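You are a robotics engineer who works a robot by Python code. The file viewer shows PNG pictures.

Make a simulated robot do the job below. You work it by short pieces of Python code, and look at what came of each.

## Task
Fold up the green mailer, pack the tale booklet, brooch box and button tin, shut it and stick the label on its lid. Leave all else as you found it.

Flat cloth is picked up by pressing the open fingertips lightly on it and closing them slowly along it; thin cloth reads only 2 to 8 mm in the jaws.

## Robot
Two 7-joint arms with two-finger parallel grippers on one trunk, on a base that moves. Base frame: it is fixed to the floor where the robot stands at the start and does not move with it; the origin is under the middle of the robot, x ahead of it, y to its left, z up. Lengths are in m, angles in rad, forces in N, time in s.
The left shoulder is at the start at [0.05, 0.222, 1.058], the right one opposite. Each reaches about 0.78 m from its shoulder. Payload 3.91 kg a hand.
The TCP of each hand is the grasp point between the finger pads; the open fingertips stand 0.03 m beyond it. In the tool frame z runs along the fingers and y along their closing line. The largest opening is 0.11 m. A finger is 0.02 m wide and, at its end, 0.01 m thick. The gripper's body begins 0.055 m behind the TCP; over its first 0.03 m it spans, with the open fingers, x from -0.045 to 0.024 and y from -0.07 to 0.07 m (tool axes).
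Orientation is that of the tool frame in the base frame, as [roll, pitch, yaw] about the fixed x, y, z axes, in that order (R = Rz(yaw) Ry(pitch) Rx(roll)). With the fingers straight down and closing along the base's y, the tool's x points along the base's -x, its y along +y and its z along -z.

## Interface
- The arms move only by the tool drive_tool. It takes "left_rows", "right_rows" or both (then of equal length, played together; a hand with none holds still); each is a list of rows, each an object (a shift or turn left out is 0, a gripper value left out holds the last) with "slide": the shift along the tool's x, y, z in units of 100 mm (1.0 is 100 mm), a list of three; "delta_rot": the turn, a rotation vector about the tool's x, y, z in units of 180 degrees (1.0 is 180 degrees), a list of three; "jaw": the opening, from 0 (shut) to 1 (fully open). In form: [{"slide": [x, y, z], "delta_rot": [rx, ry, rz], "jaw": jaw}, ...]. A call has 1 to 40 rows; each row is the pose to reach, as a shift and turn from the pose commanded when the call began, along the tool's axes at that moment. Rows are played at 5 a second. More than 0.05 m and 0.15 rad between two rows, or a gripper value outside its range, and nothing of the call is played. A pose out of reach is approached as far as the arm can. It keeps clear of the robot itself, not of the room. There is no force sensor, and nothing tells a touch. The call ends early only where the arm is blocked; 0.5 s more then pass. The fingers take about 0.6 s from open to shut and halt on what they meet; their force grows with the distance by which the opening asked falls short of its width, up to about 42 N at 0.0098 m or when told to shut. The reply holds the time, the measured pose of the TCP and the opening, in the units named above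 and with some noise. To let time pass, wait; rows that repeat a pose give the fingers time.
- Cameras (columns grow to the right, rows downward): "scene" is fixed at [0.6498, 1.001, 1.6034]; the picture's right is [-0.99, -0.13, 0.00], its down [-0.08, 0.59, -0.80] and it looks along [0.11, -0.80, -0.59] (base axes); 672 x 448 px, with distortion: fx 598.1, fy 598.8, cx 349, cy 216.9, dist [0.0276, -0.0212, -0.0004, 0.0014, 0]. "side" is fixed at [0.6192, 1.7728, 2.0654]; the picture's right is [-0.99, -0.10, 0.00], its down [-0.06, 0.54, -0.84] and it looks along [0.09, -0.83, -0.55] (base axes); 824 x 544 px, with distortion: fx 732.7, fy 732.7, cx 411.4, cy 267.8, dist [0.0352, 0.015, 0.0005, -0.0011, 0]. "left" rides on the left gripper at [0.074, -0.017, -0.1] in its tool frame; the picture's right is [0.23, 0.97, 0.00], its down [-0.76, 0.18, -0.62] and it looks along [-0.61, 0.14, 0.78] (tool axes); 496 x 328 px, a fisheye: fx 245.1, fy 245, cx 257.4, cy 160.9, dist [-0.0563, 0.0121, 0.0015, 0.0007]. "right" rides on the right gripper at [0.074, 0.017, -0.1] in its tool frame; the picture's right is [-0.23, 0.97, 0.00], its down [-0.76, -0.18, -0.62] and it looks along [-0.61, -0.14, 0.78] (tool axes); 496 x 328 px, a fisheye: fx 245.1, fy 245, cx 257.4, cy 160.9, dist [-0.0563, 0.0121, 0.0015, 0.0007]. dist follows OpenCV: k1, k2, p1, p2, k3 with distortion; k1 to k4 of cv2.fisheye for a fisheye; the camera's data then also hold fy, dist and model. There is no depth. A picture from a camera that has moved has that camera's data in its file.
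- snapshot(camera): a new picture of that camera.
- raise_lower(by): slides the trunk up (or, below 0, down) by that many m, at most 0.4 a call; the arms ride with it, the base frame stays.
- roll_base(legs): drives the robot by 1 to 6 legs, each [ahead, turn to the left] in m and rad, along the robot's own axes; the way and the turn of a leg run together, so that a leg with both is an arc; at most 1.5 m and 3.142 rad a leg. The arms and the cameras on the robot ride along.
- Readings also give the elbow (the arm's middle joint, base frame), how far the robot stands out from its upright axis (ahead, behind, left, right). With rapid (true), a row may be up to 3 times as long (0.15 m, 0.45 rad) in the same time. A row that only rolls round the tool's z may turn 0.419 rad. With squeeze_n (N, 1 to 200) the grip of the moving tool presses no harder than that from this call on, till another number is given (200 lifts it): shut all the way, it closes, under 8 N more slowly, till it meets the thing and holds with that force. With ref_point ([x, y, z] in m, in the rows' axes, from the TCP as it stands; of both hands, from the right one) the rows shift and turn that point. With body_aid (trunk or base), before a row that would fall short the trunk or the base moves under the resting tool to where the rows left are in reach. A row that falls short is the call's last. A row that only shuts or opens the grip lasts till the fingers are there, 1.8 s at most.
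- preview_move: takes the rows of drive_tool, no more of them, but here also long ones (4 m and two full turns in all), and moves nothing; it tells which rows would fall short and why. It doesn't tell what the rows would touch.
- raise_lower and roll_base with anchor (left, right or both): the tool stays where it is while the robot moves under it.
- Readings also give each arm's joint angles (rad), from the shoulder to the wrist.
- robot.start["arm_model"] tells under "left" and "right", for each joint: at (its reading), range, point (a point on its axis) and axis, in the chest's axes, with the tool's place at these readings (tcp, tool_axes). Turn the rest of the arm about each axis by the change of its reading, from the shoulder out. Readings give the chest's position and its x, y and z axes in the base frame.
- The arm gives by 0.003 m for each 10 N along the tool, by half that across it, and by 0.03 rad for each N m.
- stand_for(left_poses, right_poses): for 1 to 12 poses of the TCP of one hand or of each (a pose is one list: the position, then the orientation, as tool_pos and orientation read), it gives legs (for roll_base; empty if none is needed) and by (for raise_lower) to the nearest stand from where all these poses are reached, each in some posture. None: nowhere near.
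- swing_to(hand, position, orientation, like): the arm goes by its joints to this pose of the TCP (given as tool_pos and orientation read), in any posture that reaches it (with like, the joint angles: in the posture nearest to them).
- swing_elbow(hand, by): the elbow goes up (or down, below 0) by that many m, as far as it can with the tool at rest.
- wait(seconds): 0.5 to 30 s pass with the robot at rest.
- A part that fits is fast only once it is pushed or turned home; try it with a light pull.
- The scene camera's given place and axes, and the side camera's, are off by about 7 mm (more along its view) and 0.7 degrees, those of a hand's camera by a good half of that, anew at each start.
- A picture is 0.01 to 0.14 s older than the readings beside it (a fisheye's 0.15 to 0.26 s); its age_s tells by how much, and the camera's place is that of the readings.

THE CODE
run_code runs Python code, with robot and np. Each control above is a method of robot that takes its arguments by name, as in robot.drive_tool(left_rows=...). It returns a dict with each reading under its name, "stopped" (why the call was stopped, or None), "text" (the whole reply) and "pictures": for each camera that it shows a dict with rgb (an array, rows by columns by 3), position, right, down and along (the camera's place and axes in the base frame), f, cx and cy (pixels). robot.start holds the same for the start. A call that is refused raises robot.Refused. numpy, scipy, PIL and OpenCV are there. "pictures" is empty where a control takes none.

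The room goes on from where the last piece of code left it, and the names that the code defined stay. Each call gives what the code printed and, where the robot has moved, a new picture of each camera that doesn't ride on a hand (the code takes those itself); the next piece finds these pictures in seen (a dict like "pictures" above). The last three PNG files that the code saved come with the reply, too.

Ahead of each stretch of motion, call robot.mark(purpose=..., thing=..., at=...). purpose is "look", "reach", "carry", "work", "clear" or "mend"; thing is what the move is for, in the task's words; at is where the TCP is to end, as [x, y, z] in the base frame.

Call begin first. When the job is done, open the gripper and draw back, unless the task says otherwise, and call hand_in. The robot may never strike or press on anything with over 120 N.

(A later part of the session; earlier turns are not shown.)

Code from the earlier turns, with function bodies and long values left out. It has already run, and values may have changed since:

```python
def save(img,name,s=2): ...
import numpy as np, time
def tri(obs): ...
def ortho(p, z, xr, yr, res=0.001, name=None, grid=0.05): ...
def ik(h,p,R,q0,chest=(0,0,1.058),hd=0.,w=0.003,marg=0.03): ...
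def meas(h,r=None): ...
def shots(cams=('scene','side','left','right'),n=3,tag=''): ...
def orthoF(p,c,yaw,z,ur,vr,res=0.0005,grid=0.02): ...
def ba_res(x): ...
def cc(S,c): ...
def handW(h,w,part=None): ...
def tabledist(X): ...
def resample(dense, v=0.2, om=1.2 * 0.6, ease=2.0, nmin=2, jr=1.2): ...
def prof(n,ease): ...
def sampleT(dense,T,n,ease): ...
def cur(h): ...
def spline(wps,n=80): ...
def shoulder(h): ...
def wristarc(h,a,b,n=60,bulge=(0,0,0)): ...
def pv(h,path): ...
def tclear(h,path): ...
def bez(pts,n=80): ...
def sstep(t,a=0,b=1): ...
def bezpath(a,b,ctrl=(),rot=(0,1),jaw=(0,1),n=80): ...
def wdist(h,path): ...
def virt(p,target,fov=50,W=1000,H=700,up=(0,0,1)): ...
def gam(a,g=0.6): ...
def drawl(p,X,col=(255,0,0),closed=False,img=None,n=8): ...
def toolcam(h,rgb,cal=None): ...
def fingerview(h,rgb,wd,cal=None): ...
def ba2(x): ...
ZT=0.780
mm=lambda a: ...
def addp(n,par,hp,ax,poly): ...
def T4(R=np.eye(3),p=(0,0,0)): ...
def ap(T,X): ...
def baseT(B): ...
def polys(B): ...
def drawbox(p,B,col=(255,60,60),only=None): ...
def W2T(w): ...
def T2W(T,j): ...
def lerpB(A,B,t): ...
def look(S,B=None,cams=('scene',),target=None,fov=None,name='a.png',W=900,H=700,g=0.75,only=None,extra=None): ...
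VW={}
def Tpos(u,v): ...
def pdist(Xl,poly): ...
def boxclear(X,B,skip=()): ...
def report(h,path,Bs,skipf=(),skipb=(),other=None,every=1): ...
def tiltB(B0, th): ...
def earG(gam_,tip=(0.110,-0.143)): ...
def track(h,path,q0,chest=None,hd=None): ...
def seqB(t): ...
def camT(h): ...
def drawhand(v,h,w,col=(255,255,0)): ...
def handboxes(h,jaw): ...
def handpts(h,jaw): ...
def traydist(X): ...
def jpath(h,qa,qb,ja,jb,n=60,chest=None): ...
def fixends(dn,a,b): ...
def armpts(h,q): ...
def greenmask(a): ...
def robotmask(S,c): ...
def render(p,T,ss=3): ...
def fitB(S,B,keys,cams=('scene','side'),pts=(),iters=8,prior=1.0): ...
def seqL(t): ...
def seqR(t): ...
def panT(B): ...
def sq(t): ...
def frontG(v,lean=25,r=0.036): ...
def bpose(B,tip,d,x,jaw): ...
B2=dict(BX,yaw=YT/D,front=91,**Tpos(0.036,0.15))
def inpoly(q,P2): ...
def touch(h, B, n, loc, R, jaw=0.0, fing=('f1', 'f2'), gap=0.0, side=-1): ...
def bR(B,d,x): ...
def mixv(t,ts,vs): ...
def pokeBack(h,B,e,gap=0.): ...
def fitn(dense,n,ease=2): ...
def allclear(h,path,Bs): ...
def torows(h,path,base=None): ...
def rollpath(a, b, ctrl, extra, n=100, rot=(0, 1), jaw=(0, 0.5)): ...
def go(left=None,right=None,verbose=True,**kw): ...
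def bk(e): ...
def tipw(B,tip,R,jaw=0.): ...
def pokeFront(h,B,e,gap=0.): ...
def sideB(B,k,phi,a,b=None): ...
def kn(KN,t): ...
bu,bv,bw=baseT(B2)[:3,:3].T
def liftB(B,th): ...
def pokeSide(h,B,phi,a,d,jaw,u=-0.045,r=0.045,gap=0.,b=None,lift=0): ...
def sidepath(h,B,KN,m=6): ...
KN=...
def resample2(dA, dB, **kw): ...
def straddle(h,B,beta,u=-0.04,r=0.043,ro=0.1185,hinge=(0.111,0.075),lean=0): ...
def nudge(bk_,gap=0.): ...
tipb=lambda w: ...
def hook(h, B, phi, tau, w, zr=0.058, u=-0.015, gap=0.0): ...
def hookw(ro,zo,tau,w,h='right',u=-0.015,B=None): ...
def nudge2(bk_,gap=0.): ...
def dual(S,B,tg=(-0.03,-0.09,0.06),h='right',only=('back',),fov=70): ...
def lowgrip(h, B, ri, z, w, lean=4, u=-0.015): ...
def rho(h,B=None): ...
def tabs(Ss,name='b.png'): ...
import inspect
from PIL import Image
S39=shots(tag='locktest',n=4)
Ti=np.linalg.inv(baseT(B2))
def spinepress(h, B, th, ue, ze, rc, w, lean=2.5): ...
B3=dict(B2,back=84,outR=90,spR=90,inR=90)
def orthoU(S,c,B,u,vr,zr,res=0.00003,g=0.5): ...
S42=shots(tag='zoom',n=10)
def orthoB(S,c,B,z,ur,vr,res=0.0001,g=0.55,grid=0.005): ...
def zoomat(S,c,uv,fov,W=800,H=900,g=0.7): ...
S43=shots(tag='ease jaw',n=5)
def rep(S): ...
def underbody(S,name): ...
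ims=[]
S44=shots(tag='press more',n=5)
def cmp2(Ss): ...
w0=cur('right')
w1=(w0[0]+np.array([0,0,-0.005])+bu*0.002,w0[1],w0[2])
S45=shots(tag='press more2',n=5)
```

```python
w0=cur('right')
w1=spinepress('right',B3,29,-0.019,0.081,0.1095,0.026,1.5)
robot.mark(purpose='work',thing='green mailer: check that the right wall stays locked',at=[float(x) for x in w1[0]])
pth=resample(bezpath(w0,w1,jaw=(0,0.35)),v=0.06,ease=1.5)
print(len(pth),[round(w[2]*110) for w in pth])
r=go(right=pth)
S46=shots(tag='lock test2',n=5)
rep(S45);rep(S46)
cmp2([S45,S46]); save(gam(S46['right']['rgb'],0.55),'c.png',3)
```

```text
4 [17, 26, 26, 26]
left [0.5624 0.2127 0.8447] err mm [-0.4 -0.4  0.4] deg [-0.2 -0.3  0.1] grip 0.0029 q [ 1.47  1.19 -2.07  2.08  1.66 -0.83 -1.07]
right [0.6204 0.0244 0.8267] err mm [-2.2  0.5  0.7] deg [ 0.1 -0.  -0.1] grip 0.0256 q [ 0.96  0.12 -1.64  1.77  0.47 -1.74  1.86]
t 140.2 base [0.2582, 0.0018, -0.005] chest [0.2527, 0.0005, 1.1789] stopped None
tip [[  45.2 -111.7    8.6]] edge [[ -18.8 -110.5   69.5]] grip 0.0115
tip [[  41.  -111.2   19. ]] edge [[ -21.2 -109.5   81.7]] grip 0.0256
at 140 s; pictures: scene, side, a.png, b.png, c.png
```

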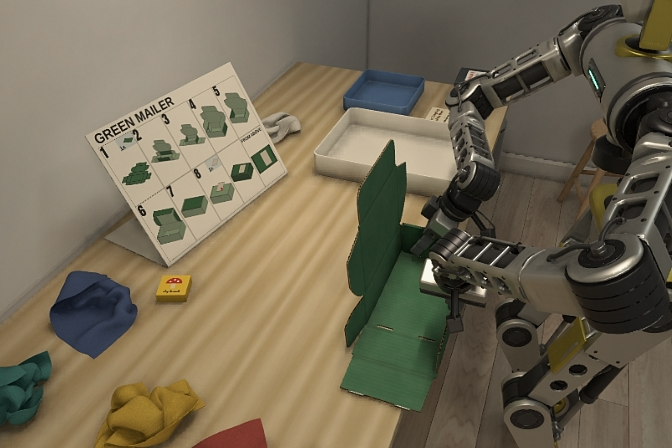

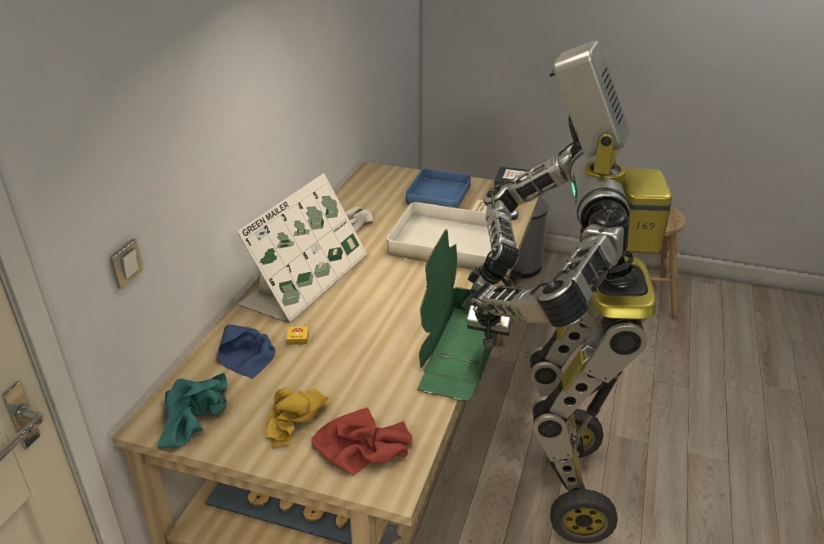

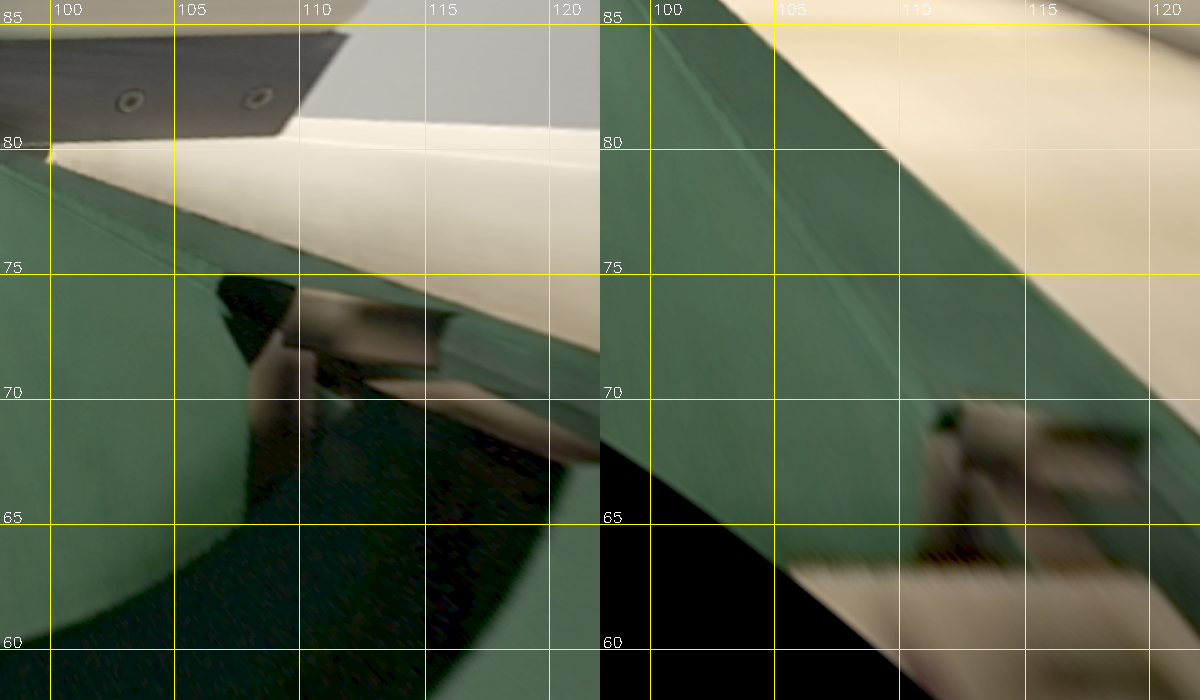

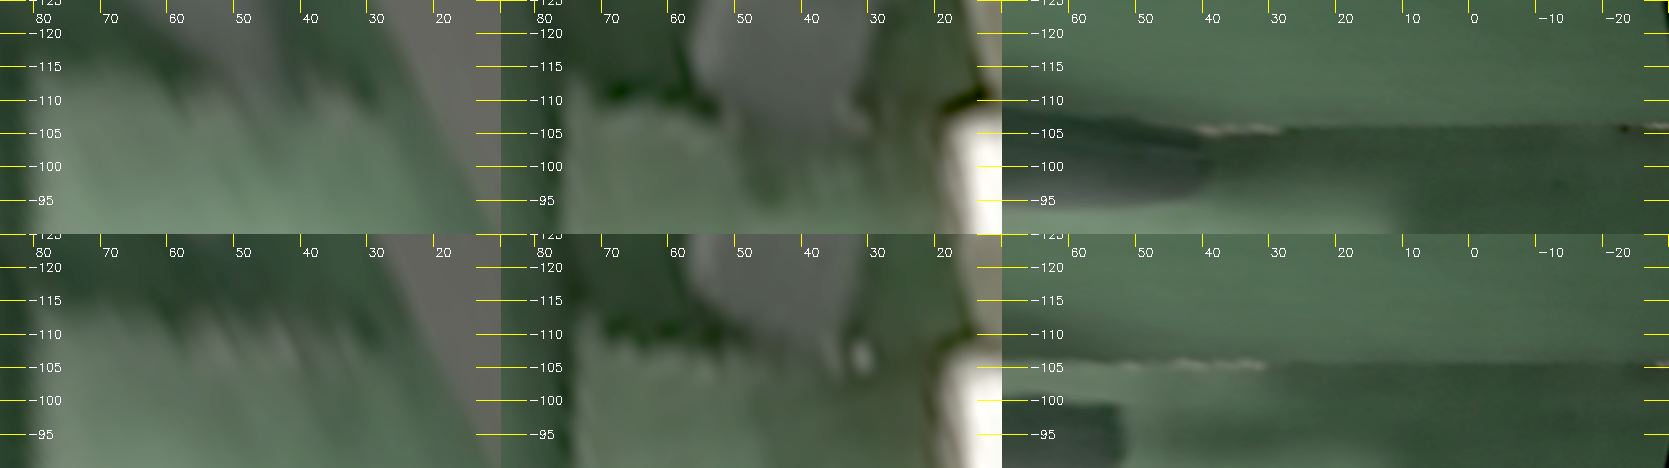

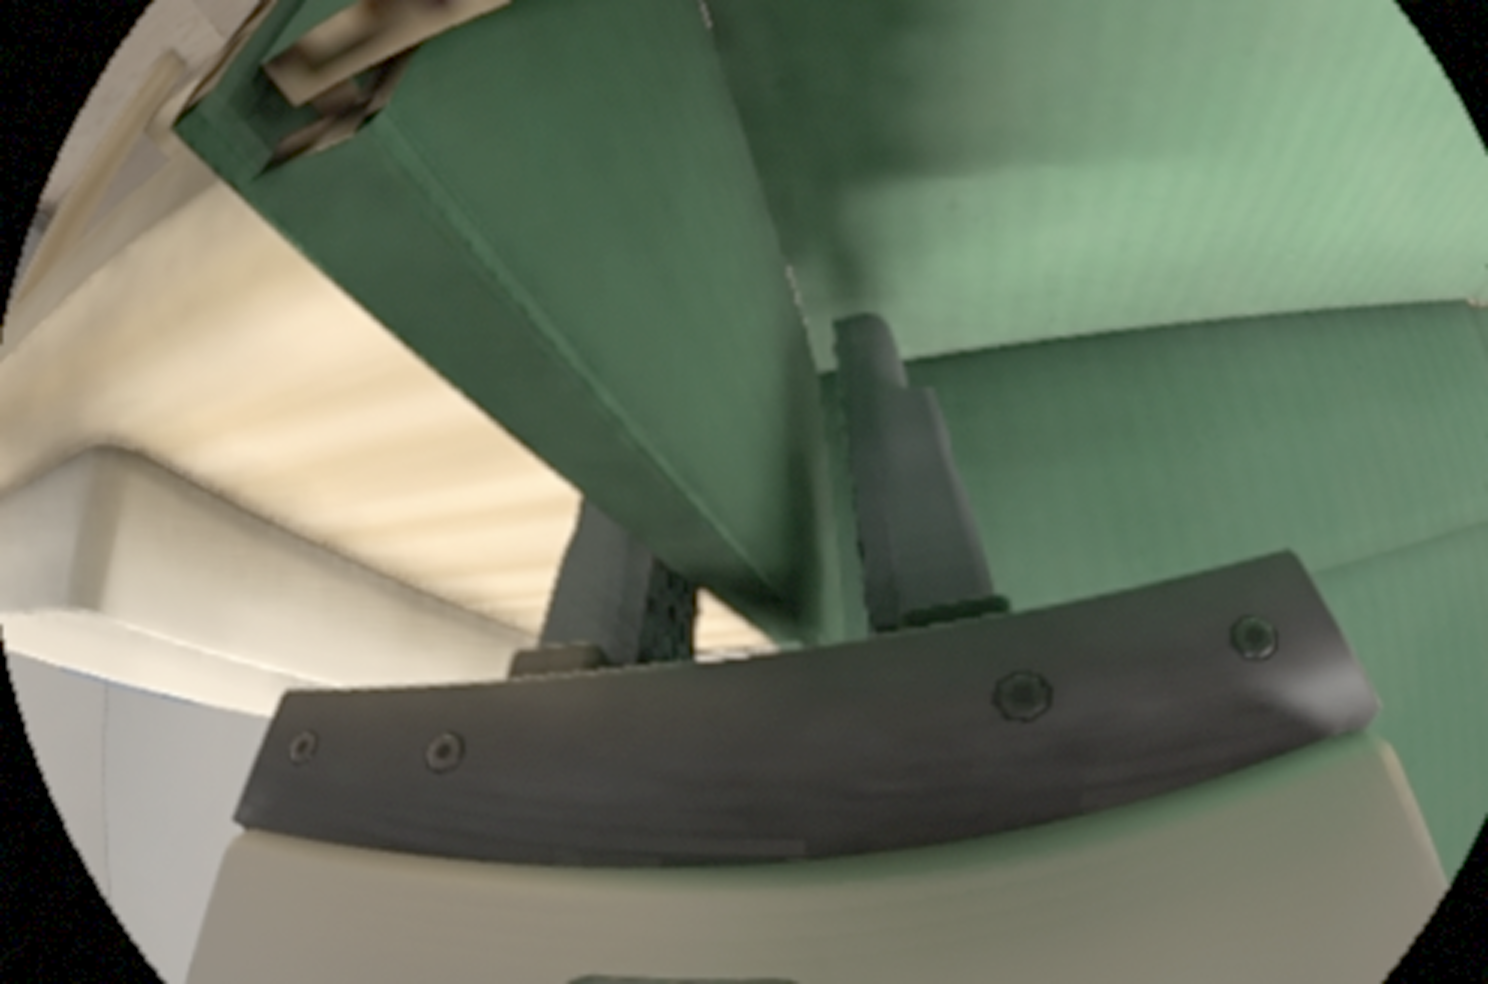

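```python
w0=cur('right')
w1=spinepress('right',B3,36,-0.027,0.075,0.1125,0.018,1.5)
w2=spinepress('right',B3,36,-0.026,0.056,0.1135,0.018,2.0)
robot.mark(purpose='work',thing='green mailer: press the right wall spine home',at=[float(x) for x in w2[0]])
pth=resample(spline([w0,w1,w2]),v=0.04,ease=1.5); print(len(pth))
report('right',[w1],B3,skipf=('outR','spR','inR','ebR','efR'),skipb=('outR','spR','inR','ebR','efR'),other=[cur('left')])
r=go(right=pth)
S47=shots(tag='press3',n=5)
rep(S45);rep(S47)
cmp2([S45,S47]); save(gam(S47['right']['rgb'],0.55),'c.png',3)
```

```text
5
 0 fing base 12 body front 18 table 15 tray 151 wr 0.40 hand 98
left [0.5613 0.2119 0.8436] err mm [-1.5 -1.2 -0.7] deg [-0.2 -0.3  0.2] grip 0.0029 q [ 1.46  1.18 -2.07  2.07  1.66 -0.82 -1.07]
right [0.6179 0.024  0.8198] err mm [-0.9  3.4 12.7] deg [ 1.4  1.3 -0. ] grip 0.0177 q [ 0.96  0.11 -1.72  1.77  0.37 -1.74  1.92]
t 141.5 base [0.2582, 0.0018, -0.005] chest [0.252, -0.0004, 1.1802] stopped None
tip [[  45.2 -111.7    8.6]] edge [[ -18.8 -110.5   69.5]] grip 0.0115
tip [[  41.1 -111.8   13.6]] edge [[ -26.8 -110.9   70.1]] grip 0.0177
at 141 s; pictures: scene, side, a.png, b.png, c.png
```

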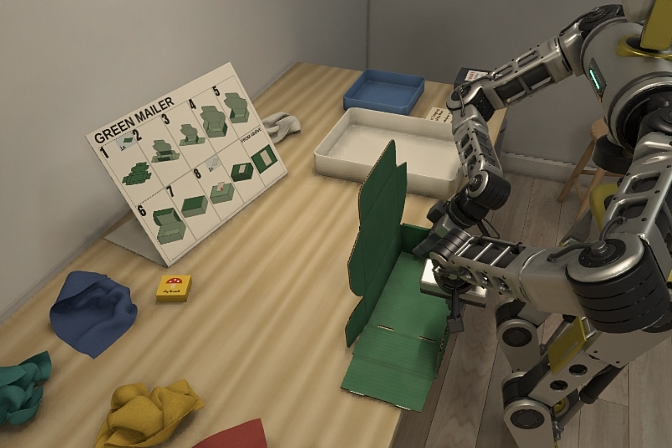

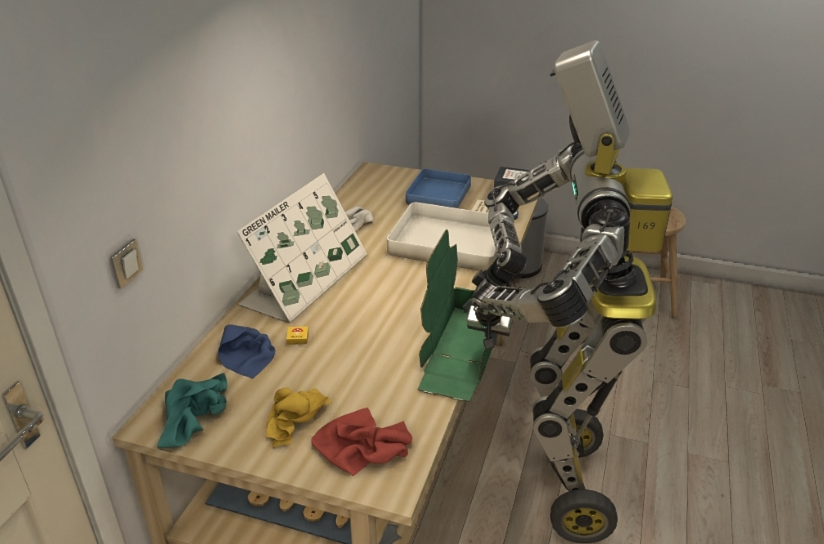

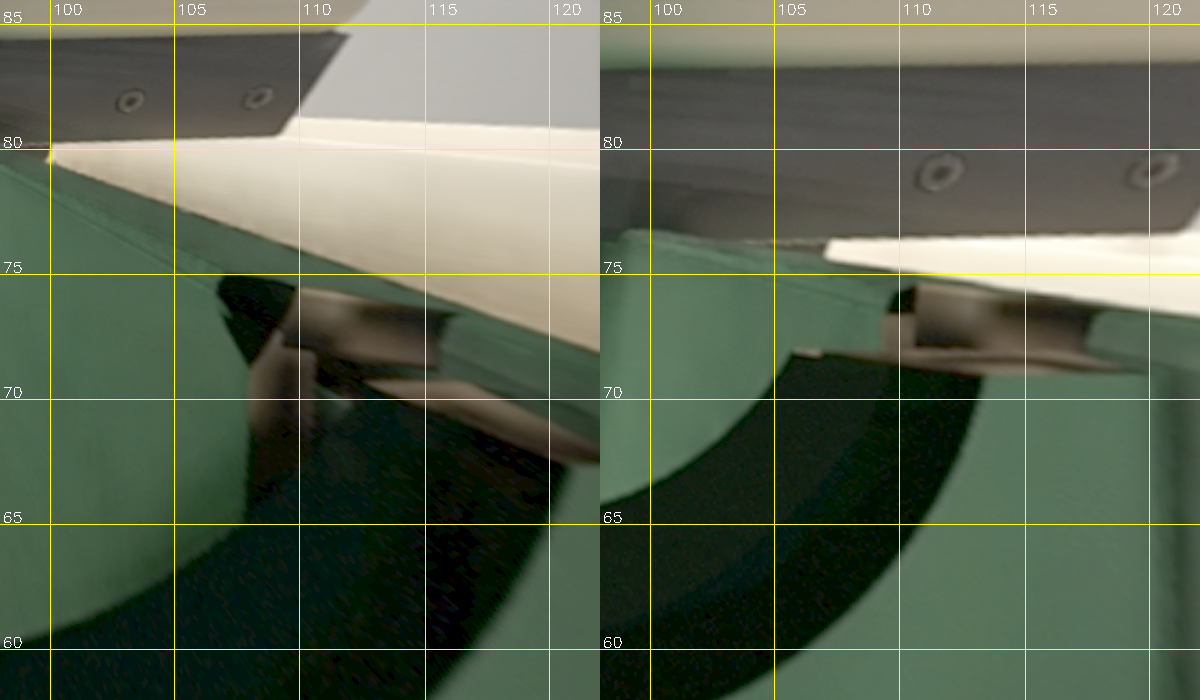

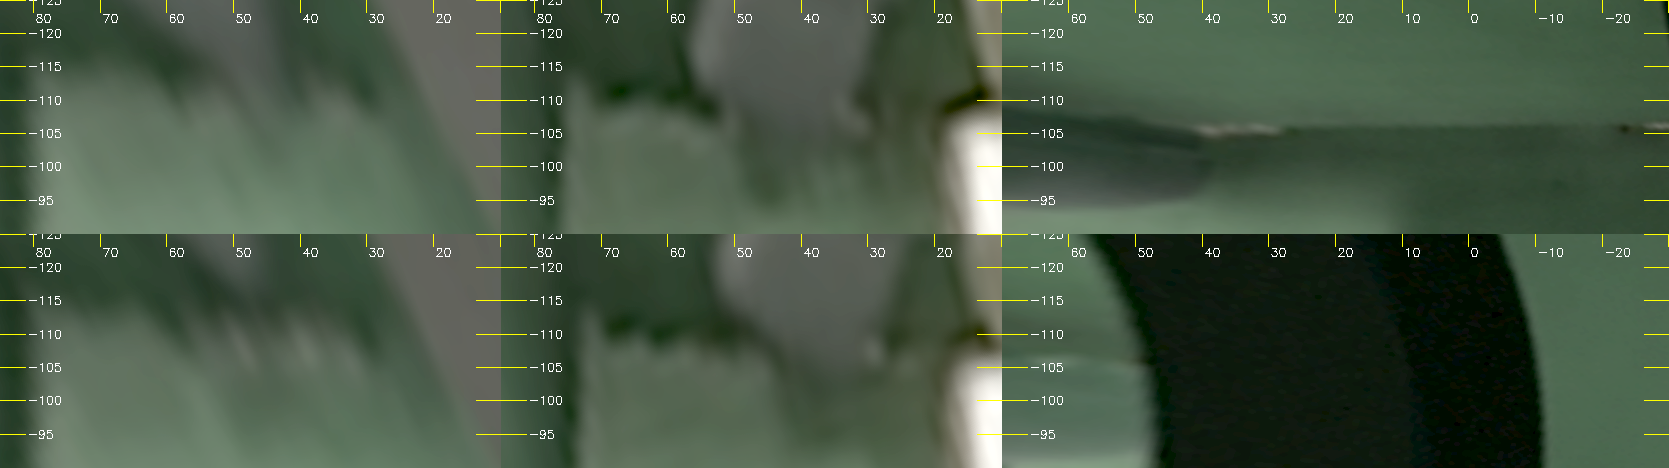

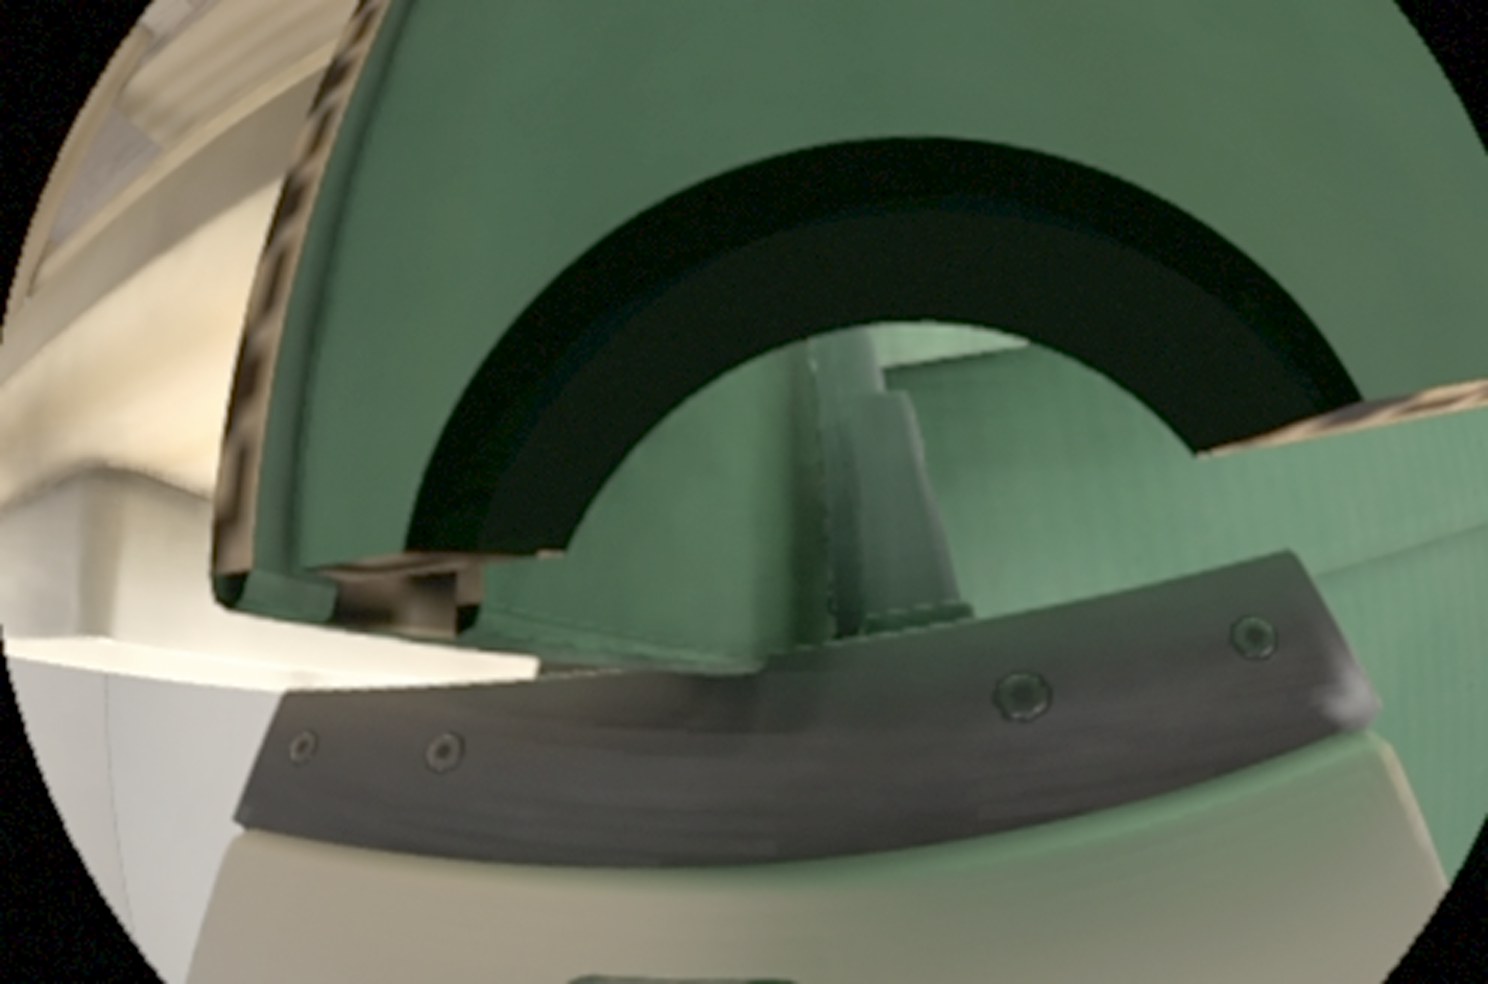

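```python
print(KN)
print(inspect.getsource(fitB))
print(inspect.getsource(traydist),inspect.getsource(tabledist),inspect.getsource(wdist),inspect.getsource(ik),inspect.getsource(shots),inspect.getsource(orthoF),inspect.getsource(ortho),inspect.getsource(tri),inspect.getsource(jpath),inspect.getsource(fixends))
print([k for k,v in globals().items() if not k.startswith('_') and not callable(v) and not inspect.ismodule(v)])
```

```text
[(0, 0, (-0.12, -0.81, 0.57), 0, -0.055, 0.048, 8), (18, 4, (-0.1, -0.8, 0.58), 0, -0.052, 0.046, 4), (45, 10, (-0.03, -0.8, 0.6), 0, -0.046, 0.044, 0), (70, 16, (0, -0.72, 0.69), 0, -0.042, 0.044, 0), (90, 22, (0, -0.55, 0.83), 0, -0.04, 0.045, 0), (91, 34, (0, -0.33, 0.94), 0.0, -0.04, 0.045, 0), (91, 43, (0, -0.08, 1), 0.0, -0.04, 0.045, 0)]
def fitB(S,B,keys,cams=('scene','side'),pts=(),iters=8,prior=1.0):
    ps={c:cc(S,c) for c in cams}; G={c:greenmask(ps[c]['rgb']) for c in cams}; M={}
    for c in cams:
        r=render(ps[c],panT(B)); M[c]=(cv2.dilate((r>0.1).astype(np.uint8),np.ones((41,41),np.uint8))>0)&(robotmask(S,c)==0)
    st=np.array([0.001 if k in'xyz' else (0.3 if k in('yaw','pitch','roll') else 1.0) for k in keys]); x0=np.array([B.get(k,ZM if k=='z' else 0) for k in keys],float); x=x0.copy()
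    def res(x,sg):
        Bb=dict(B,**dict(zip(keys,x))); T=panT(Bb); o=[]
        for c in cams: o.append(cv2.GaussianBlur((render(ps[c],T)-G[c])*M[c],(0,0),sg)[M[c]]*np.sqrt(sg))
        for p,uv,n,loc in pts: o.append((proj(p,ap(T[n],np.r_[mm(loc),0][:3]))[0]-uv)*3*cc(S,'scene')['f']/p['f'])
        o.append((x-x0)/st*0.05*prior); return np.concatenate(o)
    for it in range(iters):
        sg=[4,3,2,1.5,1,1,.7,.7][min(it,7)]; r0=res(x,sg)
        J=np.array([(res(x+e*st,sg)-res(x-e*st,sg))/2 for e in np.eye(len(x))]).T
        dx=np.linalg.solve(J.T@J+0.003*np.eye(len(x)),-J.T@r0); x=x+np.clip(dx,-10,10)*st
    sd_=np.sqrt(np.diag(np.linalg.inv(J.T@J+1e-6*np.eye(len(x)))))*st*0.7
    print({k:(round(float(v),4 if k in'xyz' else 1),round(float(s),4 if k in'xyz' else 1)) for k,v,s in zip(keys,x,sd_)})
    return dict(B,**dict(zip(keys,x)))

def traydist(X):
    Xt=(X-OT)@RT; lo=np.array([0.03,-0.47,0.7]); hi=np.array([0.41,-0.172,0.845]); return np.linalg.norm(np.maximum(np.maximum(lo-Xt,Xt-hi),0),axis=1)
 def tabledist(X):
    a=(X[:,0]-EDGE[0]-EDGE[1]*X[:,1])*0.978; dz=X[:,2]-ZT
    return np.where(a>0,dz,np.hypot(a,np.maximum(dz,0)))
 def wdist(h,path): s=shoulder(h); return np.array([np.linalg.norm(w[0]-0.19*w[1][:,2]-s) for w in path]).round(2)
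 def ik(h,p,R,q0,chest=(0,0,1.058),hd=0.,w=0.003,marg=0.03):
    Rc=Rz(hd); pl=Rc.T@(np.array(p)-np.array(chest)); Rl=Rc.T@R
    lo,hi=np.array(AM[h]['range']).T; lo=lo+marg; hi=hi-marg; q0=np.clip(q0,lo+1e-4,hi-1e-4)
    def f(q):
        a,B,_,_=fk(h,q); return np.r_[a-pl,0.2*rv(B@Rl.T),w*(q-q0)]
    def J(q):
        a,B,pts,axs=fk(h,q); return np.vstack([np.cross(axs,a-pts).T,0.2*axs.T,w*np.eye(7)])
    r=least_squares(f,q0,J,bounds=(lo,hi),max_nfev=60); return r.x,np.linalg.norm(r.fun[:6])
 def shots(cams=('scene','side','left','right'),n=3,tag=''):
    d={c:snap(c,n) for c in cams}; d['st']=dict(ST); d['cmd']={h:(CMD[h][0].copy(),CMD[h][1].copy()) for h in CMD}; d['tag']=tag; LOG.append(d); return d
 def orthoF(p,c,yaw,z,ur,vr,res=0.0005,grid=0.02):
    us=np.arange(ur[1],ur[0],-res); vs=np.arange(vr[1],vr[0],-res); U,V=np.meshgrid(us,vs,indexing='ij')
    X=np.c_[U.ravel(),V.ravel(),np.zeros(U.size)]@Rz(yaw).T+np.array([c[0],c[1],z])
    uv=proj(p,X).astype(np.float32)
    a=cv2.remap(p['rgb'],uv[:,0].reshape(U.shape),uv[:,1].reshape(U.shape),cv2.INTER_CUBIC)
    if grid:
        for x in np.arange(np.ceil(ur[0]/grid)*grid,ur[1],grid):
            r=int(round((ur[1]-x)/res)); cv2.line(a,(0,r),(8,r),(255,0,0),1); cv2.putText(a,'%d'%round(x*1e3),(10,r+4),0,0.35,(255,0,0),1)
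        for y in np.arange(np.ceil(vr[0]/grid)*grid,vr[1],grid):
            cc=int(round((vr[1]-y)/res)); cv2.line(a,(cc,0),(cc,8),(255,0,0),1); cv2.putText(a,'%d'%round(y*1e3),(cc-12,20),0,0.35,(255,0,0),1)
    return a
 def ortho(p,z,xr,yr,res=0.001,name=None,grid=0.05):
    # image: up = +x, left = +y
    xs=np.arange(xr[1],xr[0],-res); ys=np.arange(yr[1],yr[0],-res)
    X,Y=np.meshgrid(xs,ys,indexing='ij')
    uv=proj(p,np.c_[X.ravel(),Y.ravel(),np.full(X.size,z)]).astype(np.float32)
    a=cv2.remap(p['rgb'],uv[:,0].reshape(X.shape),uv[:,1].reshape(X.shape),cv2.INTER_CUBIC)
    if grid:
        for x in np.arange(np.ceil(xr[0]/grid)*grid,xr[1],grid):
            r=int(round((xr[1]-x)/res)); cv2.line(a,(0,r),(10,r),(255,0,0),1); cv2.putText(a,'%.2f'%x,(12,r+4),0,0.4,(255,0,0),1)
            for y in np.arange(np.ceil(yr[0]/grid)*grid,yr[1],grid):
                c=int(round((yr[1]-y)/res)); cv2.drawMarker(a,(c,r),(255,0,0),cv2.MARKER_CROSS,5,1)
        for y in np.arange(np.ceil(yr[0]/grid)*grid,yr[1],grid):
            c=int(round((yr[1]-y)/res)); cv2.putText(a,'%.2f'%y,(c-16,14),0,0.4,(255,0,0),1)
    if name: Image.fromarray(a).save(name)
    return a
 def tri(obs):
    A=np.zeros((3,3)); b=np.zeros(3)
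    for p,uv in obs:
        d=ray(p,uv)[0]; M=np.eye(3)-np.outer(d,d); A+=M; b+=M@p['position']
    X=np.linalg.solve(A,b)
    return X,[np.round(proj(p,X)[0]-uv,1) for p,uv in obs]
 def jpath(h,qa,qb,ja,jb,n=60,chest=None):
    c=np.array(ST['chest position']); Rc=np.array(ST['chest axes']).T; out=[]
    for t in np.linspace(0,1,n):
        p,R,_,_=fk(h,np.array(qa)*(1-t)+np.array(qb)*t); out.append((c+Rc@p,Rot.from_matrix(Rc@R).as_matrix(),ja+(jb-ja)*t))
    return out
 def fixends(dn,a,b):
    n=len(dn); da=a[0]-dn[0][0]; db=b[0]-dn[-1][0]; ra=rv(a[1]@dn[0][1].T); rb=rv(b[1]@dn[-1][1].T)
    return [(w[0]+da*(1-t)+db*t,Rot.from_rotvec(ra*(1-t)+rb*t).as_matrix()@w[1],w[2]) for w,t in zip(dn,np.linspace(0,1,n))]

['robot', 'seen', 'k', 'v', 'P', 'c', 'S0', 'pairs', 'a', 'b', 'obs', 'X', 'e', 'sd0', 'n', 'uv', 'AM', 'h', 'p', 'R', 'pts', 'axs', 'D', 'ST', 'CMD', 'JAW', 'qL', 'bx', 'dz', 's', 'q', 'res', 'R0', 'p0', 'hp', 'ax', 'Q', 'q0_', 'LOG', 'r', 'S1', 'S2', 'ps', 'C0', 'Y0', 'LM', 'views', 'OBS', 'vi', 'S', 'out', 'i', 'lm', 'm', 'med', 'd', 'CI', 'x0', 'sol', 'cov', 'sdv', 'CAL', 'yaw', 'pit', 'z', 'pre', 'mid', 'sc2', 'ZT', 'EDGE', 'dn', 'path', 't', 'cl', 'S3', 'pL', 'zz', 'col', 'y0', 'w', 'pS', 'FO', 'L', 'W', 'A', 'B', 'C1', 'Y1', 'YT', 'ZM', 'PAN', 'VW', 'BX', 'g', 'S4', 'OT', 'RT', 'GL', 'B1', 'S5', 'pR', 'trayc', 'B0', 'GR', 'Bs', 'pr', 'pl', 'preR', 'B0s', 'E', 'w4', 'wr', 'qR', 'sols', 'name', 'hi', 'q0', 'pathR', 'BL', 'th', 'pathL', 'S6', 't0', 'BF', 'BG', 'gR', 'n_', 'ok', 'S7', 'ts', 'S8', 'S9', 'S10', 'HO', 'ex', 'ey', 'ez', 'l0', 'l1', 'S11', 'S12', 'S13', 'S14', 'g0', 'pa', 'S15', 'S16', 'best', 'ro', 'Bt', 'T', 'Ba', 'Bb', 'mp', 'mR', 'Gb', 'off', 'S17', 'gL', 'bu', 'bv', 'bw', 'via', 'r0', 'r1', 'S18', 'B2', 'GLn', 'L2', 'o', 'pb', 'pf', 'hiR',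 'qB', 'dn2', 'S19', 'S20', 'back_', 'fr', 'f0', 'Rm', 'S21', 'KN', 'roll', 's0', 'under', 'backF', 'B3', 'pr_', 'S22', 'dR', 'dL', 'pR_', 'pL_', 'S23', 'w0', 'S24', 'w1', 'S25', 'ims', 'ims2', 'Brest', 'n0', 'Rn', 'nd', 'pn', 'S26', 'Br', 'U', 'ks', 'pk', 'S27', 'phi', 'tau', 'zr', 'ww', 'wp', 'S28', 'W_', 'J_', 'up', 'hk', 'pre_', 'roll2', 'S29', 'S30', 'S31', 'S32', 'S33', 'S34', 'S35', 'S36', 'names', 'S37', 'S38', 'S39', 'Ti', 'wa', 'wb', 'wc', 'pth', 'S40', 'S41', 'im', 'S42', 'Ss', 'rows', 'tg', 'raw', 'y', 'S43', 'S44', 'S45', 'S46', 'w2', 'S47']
at 141 s; pictures: none, as the robot has not moved
```

```python
ims=[]
for c in ('scene','side'):
    o=ortho(cc(S47,c),ZT,(0.45,1.35),(0.0,1.0),0.001)
    ims.append(o if isinstance(o,np.ndarray) else np.array(o))
Image.fromarray(np.hstack(ims)).save('a.png')
look(S47,None,('side',),target=np.array([0.75,0.55,0.8]),fov=25,W=1200,H=900,name='b.png')
```

```text
at 141 s; pictures: a.png, b.png
```

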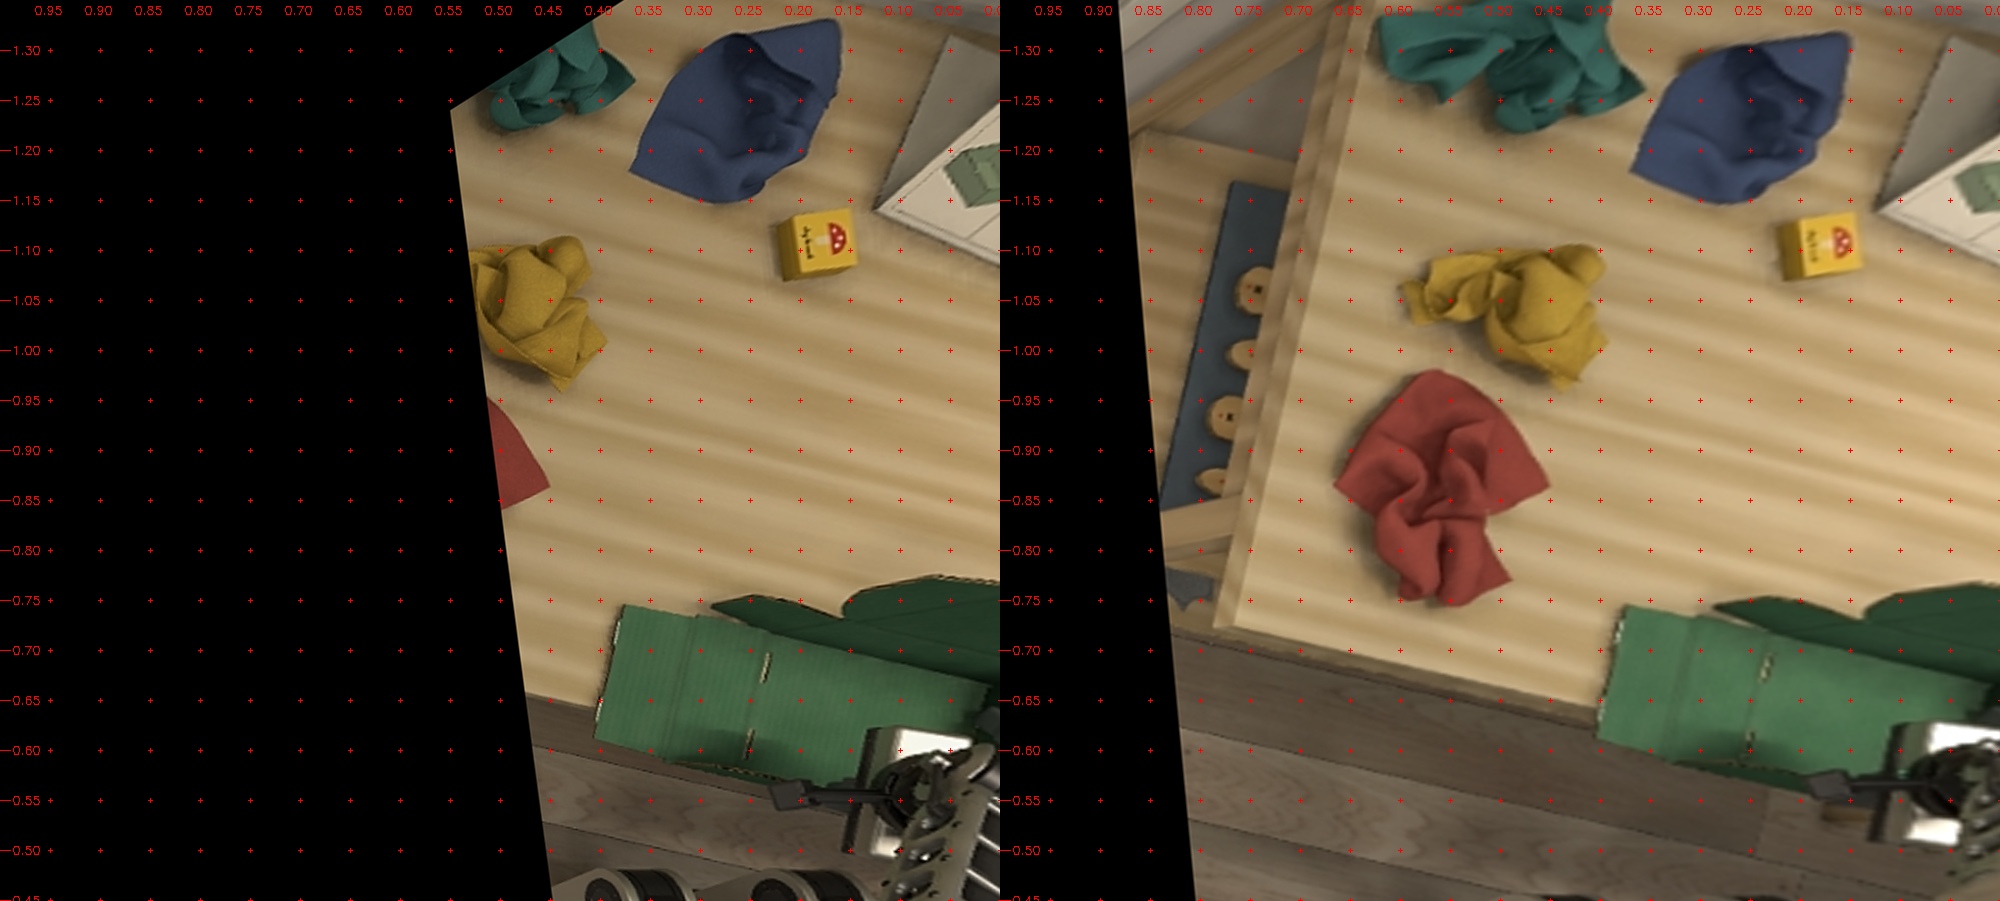

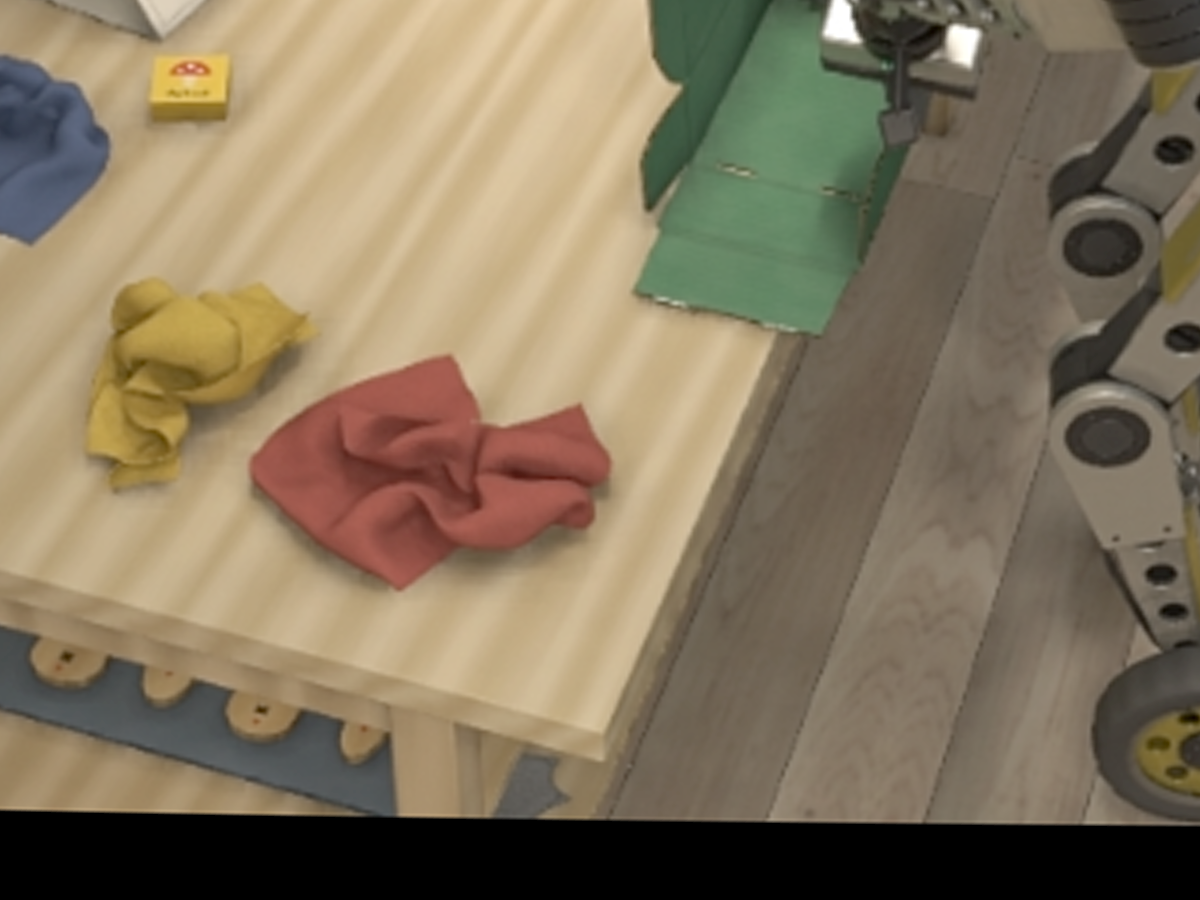

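```python
w0=cur('right')
w1=spinepress('right',B3,31,-0.024,0.086,0.1118,0.018,0.7)
w2=(w1[0],w1[1],0.0)
robot.mark(purpose='reach',thing='green mailer: hold it by the locked right wall',at=[float(x) for x in w2[0]])
pth=resample(spline([w0,w1]),v=0.08,ease=1.5)+[w2]; print(len(pth))
r=go(right=pth,squeeze_n=30)
S48=shots(tag='R holds',n=5); rep(S48)
B4=fitB(S48,dict(B3,back=87,spR=80,inR=100,efL=0),['x','y','yaw','back','lid','ebL','duL','tuck'])
look(S48,B4,('scene','side'),name='a.png',W=900,H=800)
save(gam(S48['right']['rgb'],0.55),'c.png',2)
```

```text
5
left [0.562  0.2111 0.8443] err mm [-0.8 -2.   0. ] deg [-0.3 -0.1 -0.2] grip 0.0024 q [ 1.47  1.18 -2.07  2.08  1.67 -0.83 -1.07]
right [0.6178 0.0237 0.8329] err mm [-0.7  0.6  0.2] deg [ 0.3 -0.  -0.2] grip 0.0094 q [ 0.96  0.13 -1.66  1.81  0.44 -1.76  1.89]
t 143.0 base [0.2582, 0.0018, -0.005] chest [0.253, -0.0007, 1.1798] stopped None
tip [[  39.5 -112.    25.7]] edge [[ -24.8 -111.3   86.2]] grip 0.0094
{'x': (0.6225, 0.0003), 'y': (0.1334, 0.0003), 'yaw': (-12.4, 0.1), 'back': (88.0, 0.3), 'lid': (-3.2, 0.4), 'ebL': (-8.1, 0.4), 'duL': (-0.0, 0.5), 'tuck': (2.6, 0.6)}
at 143 s; pictures: scene, side, a.png, c.png
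```

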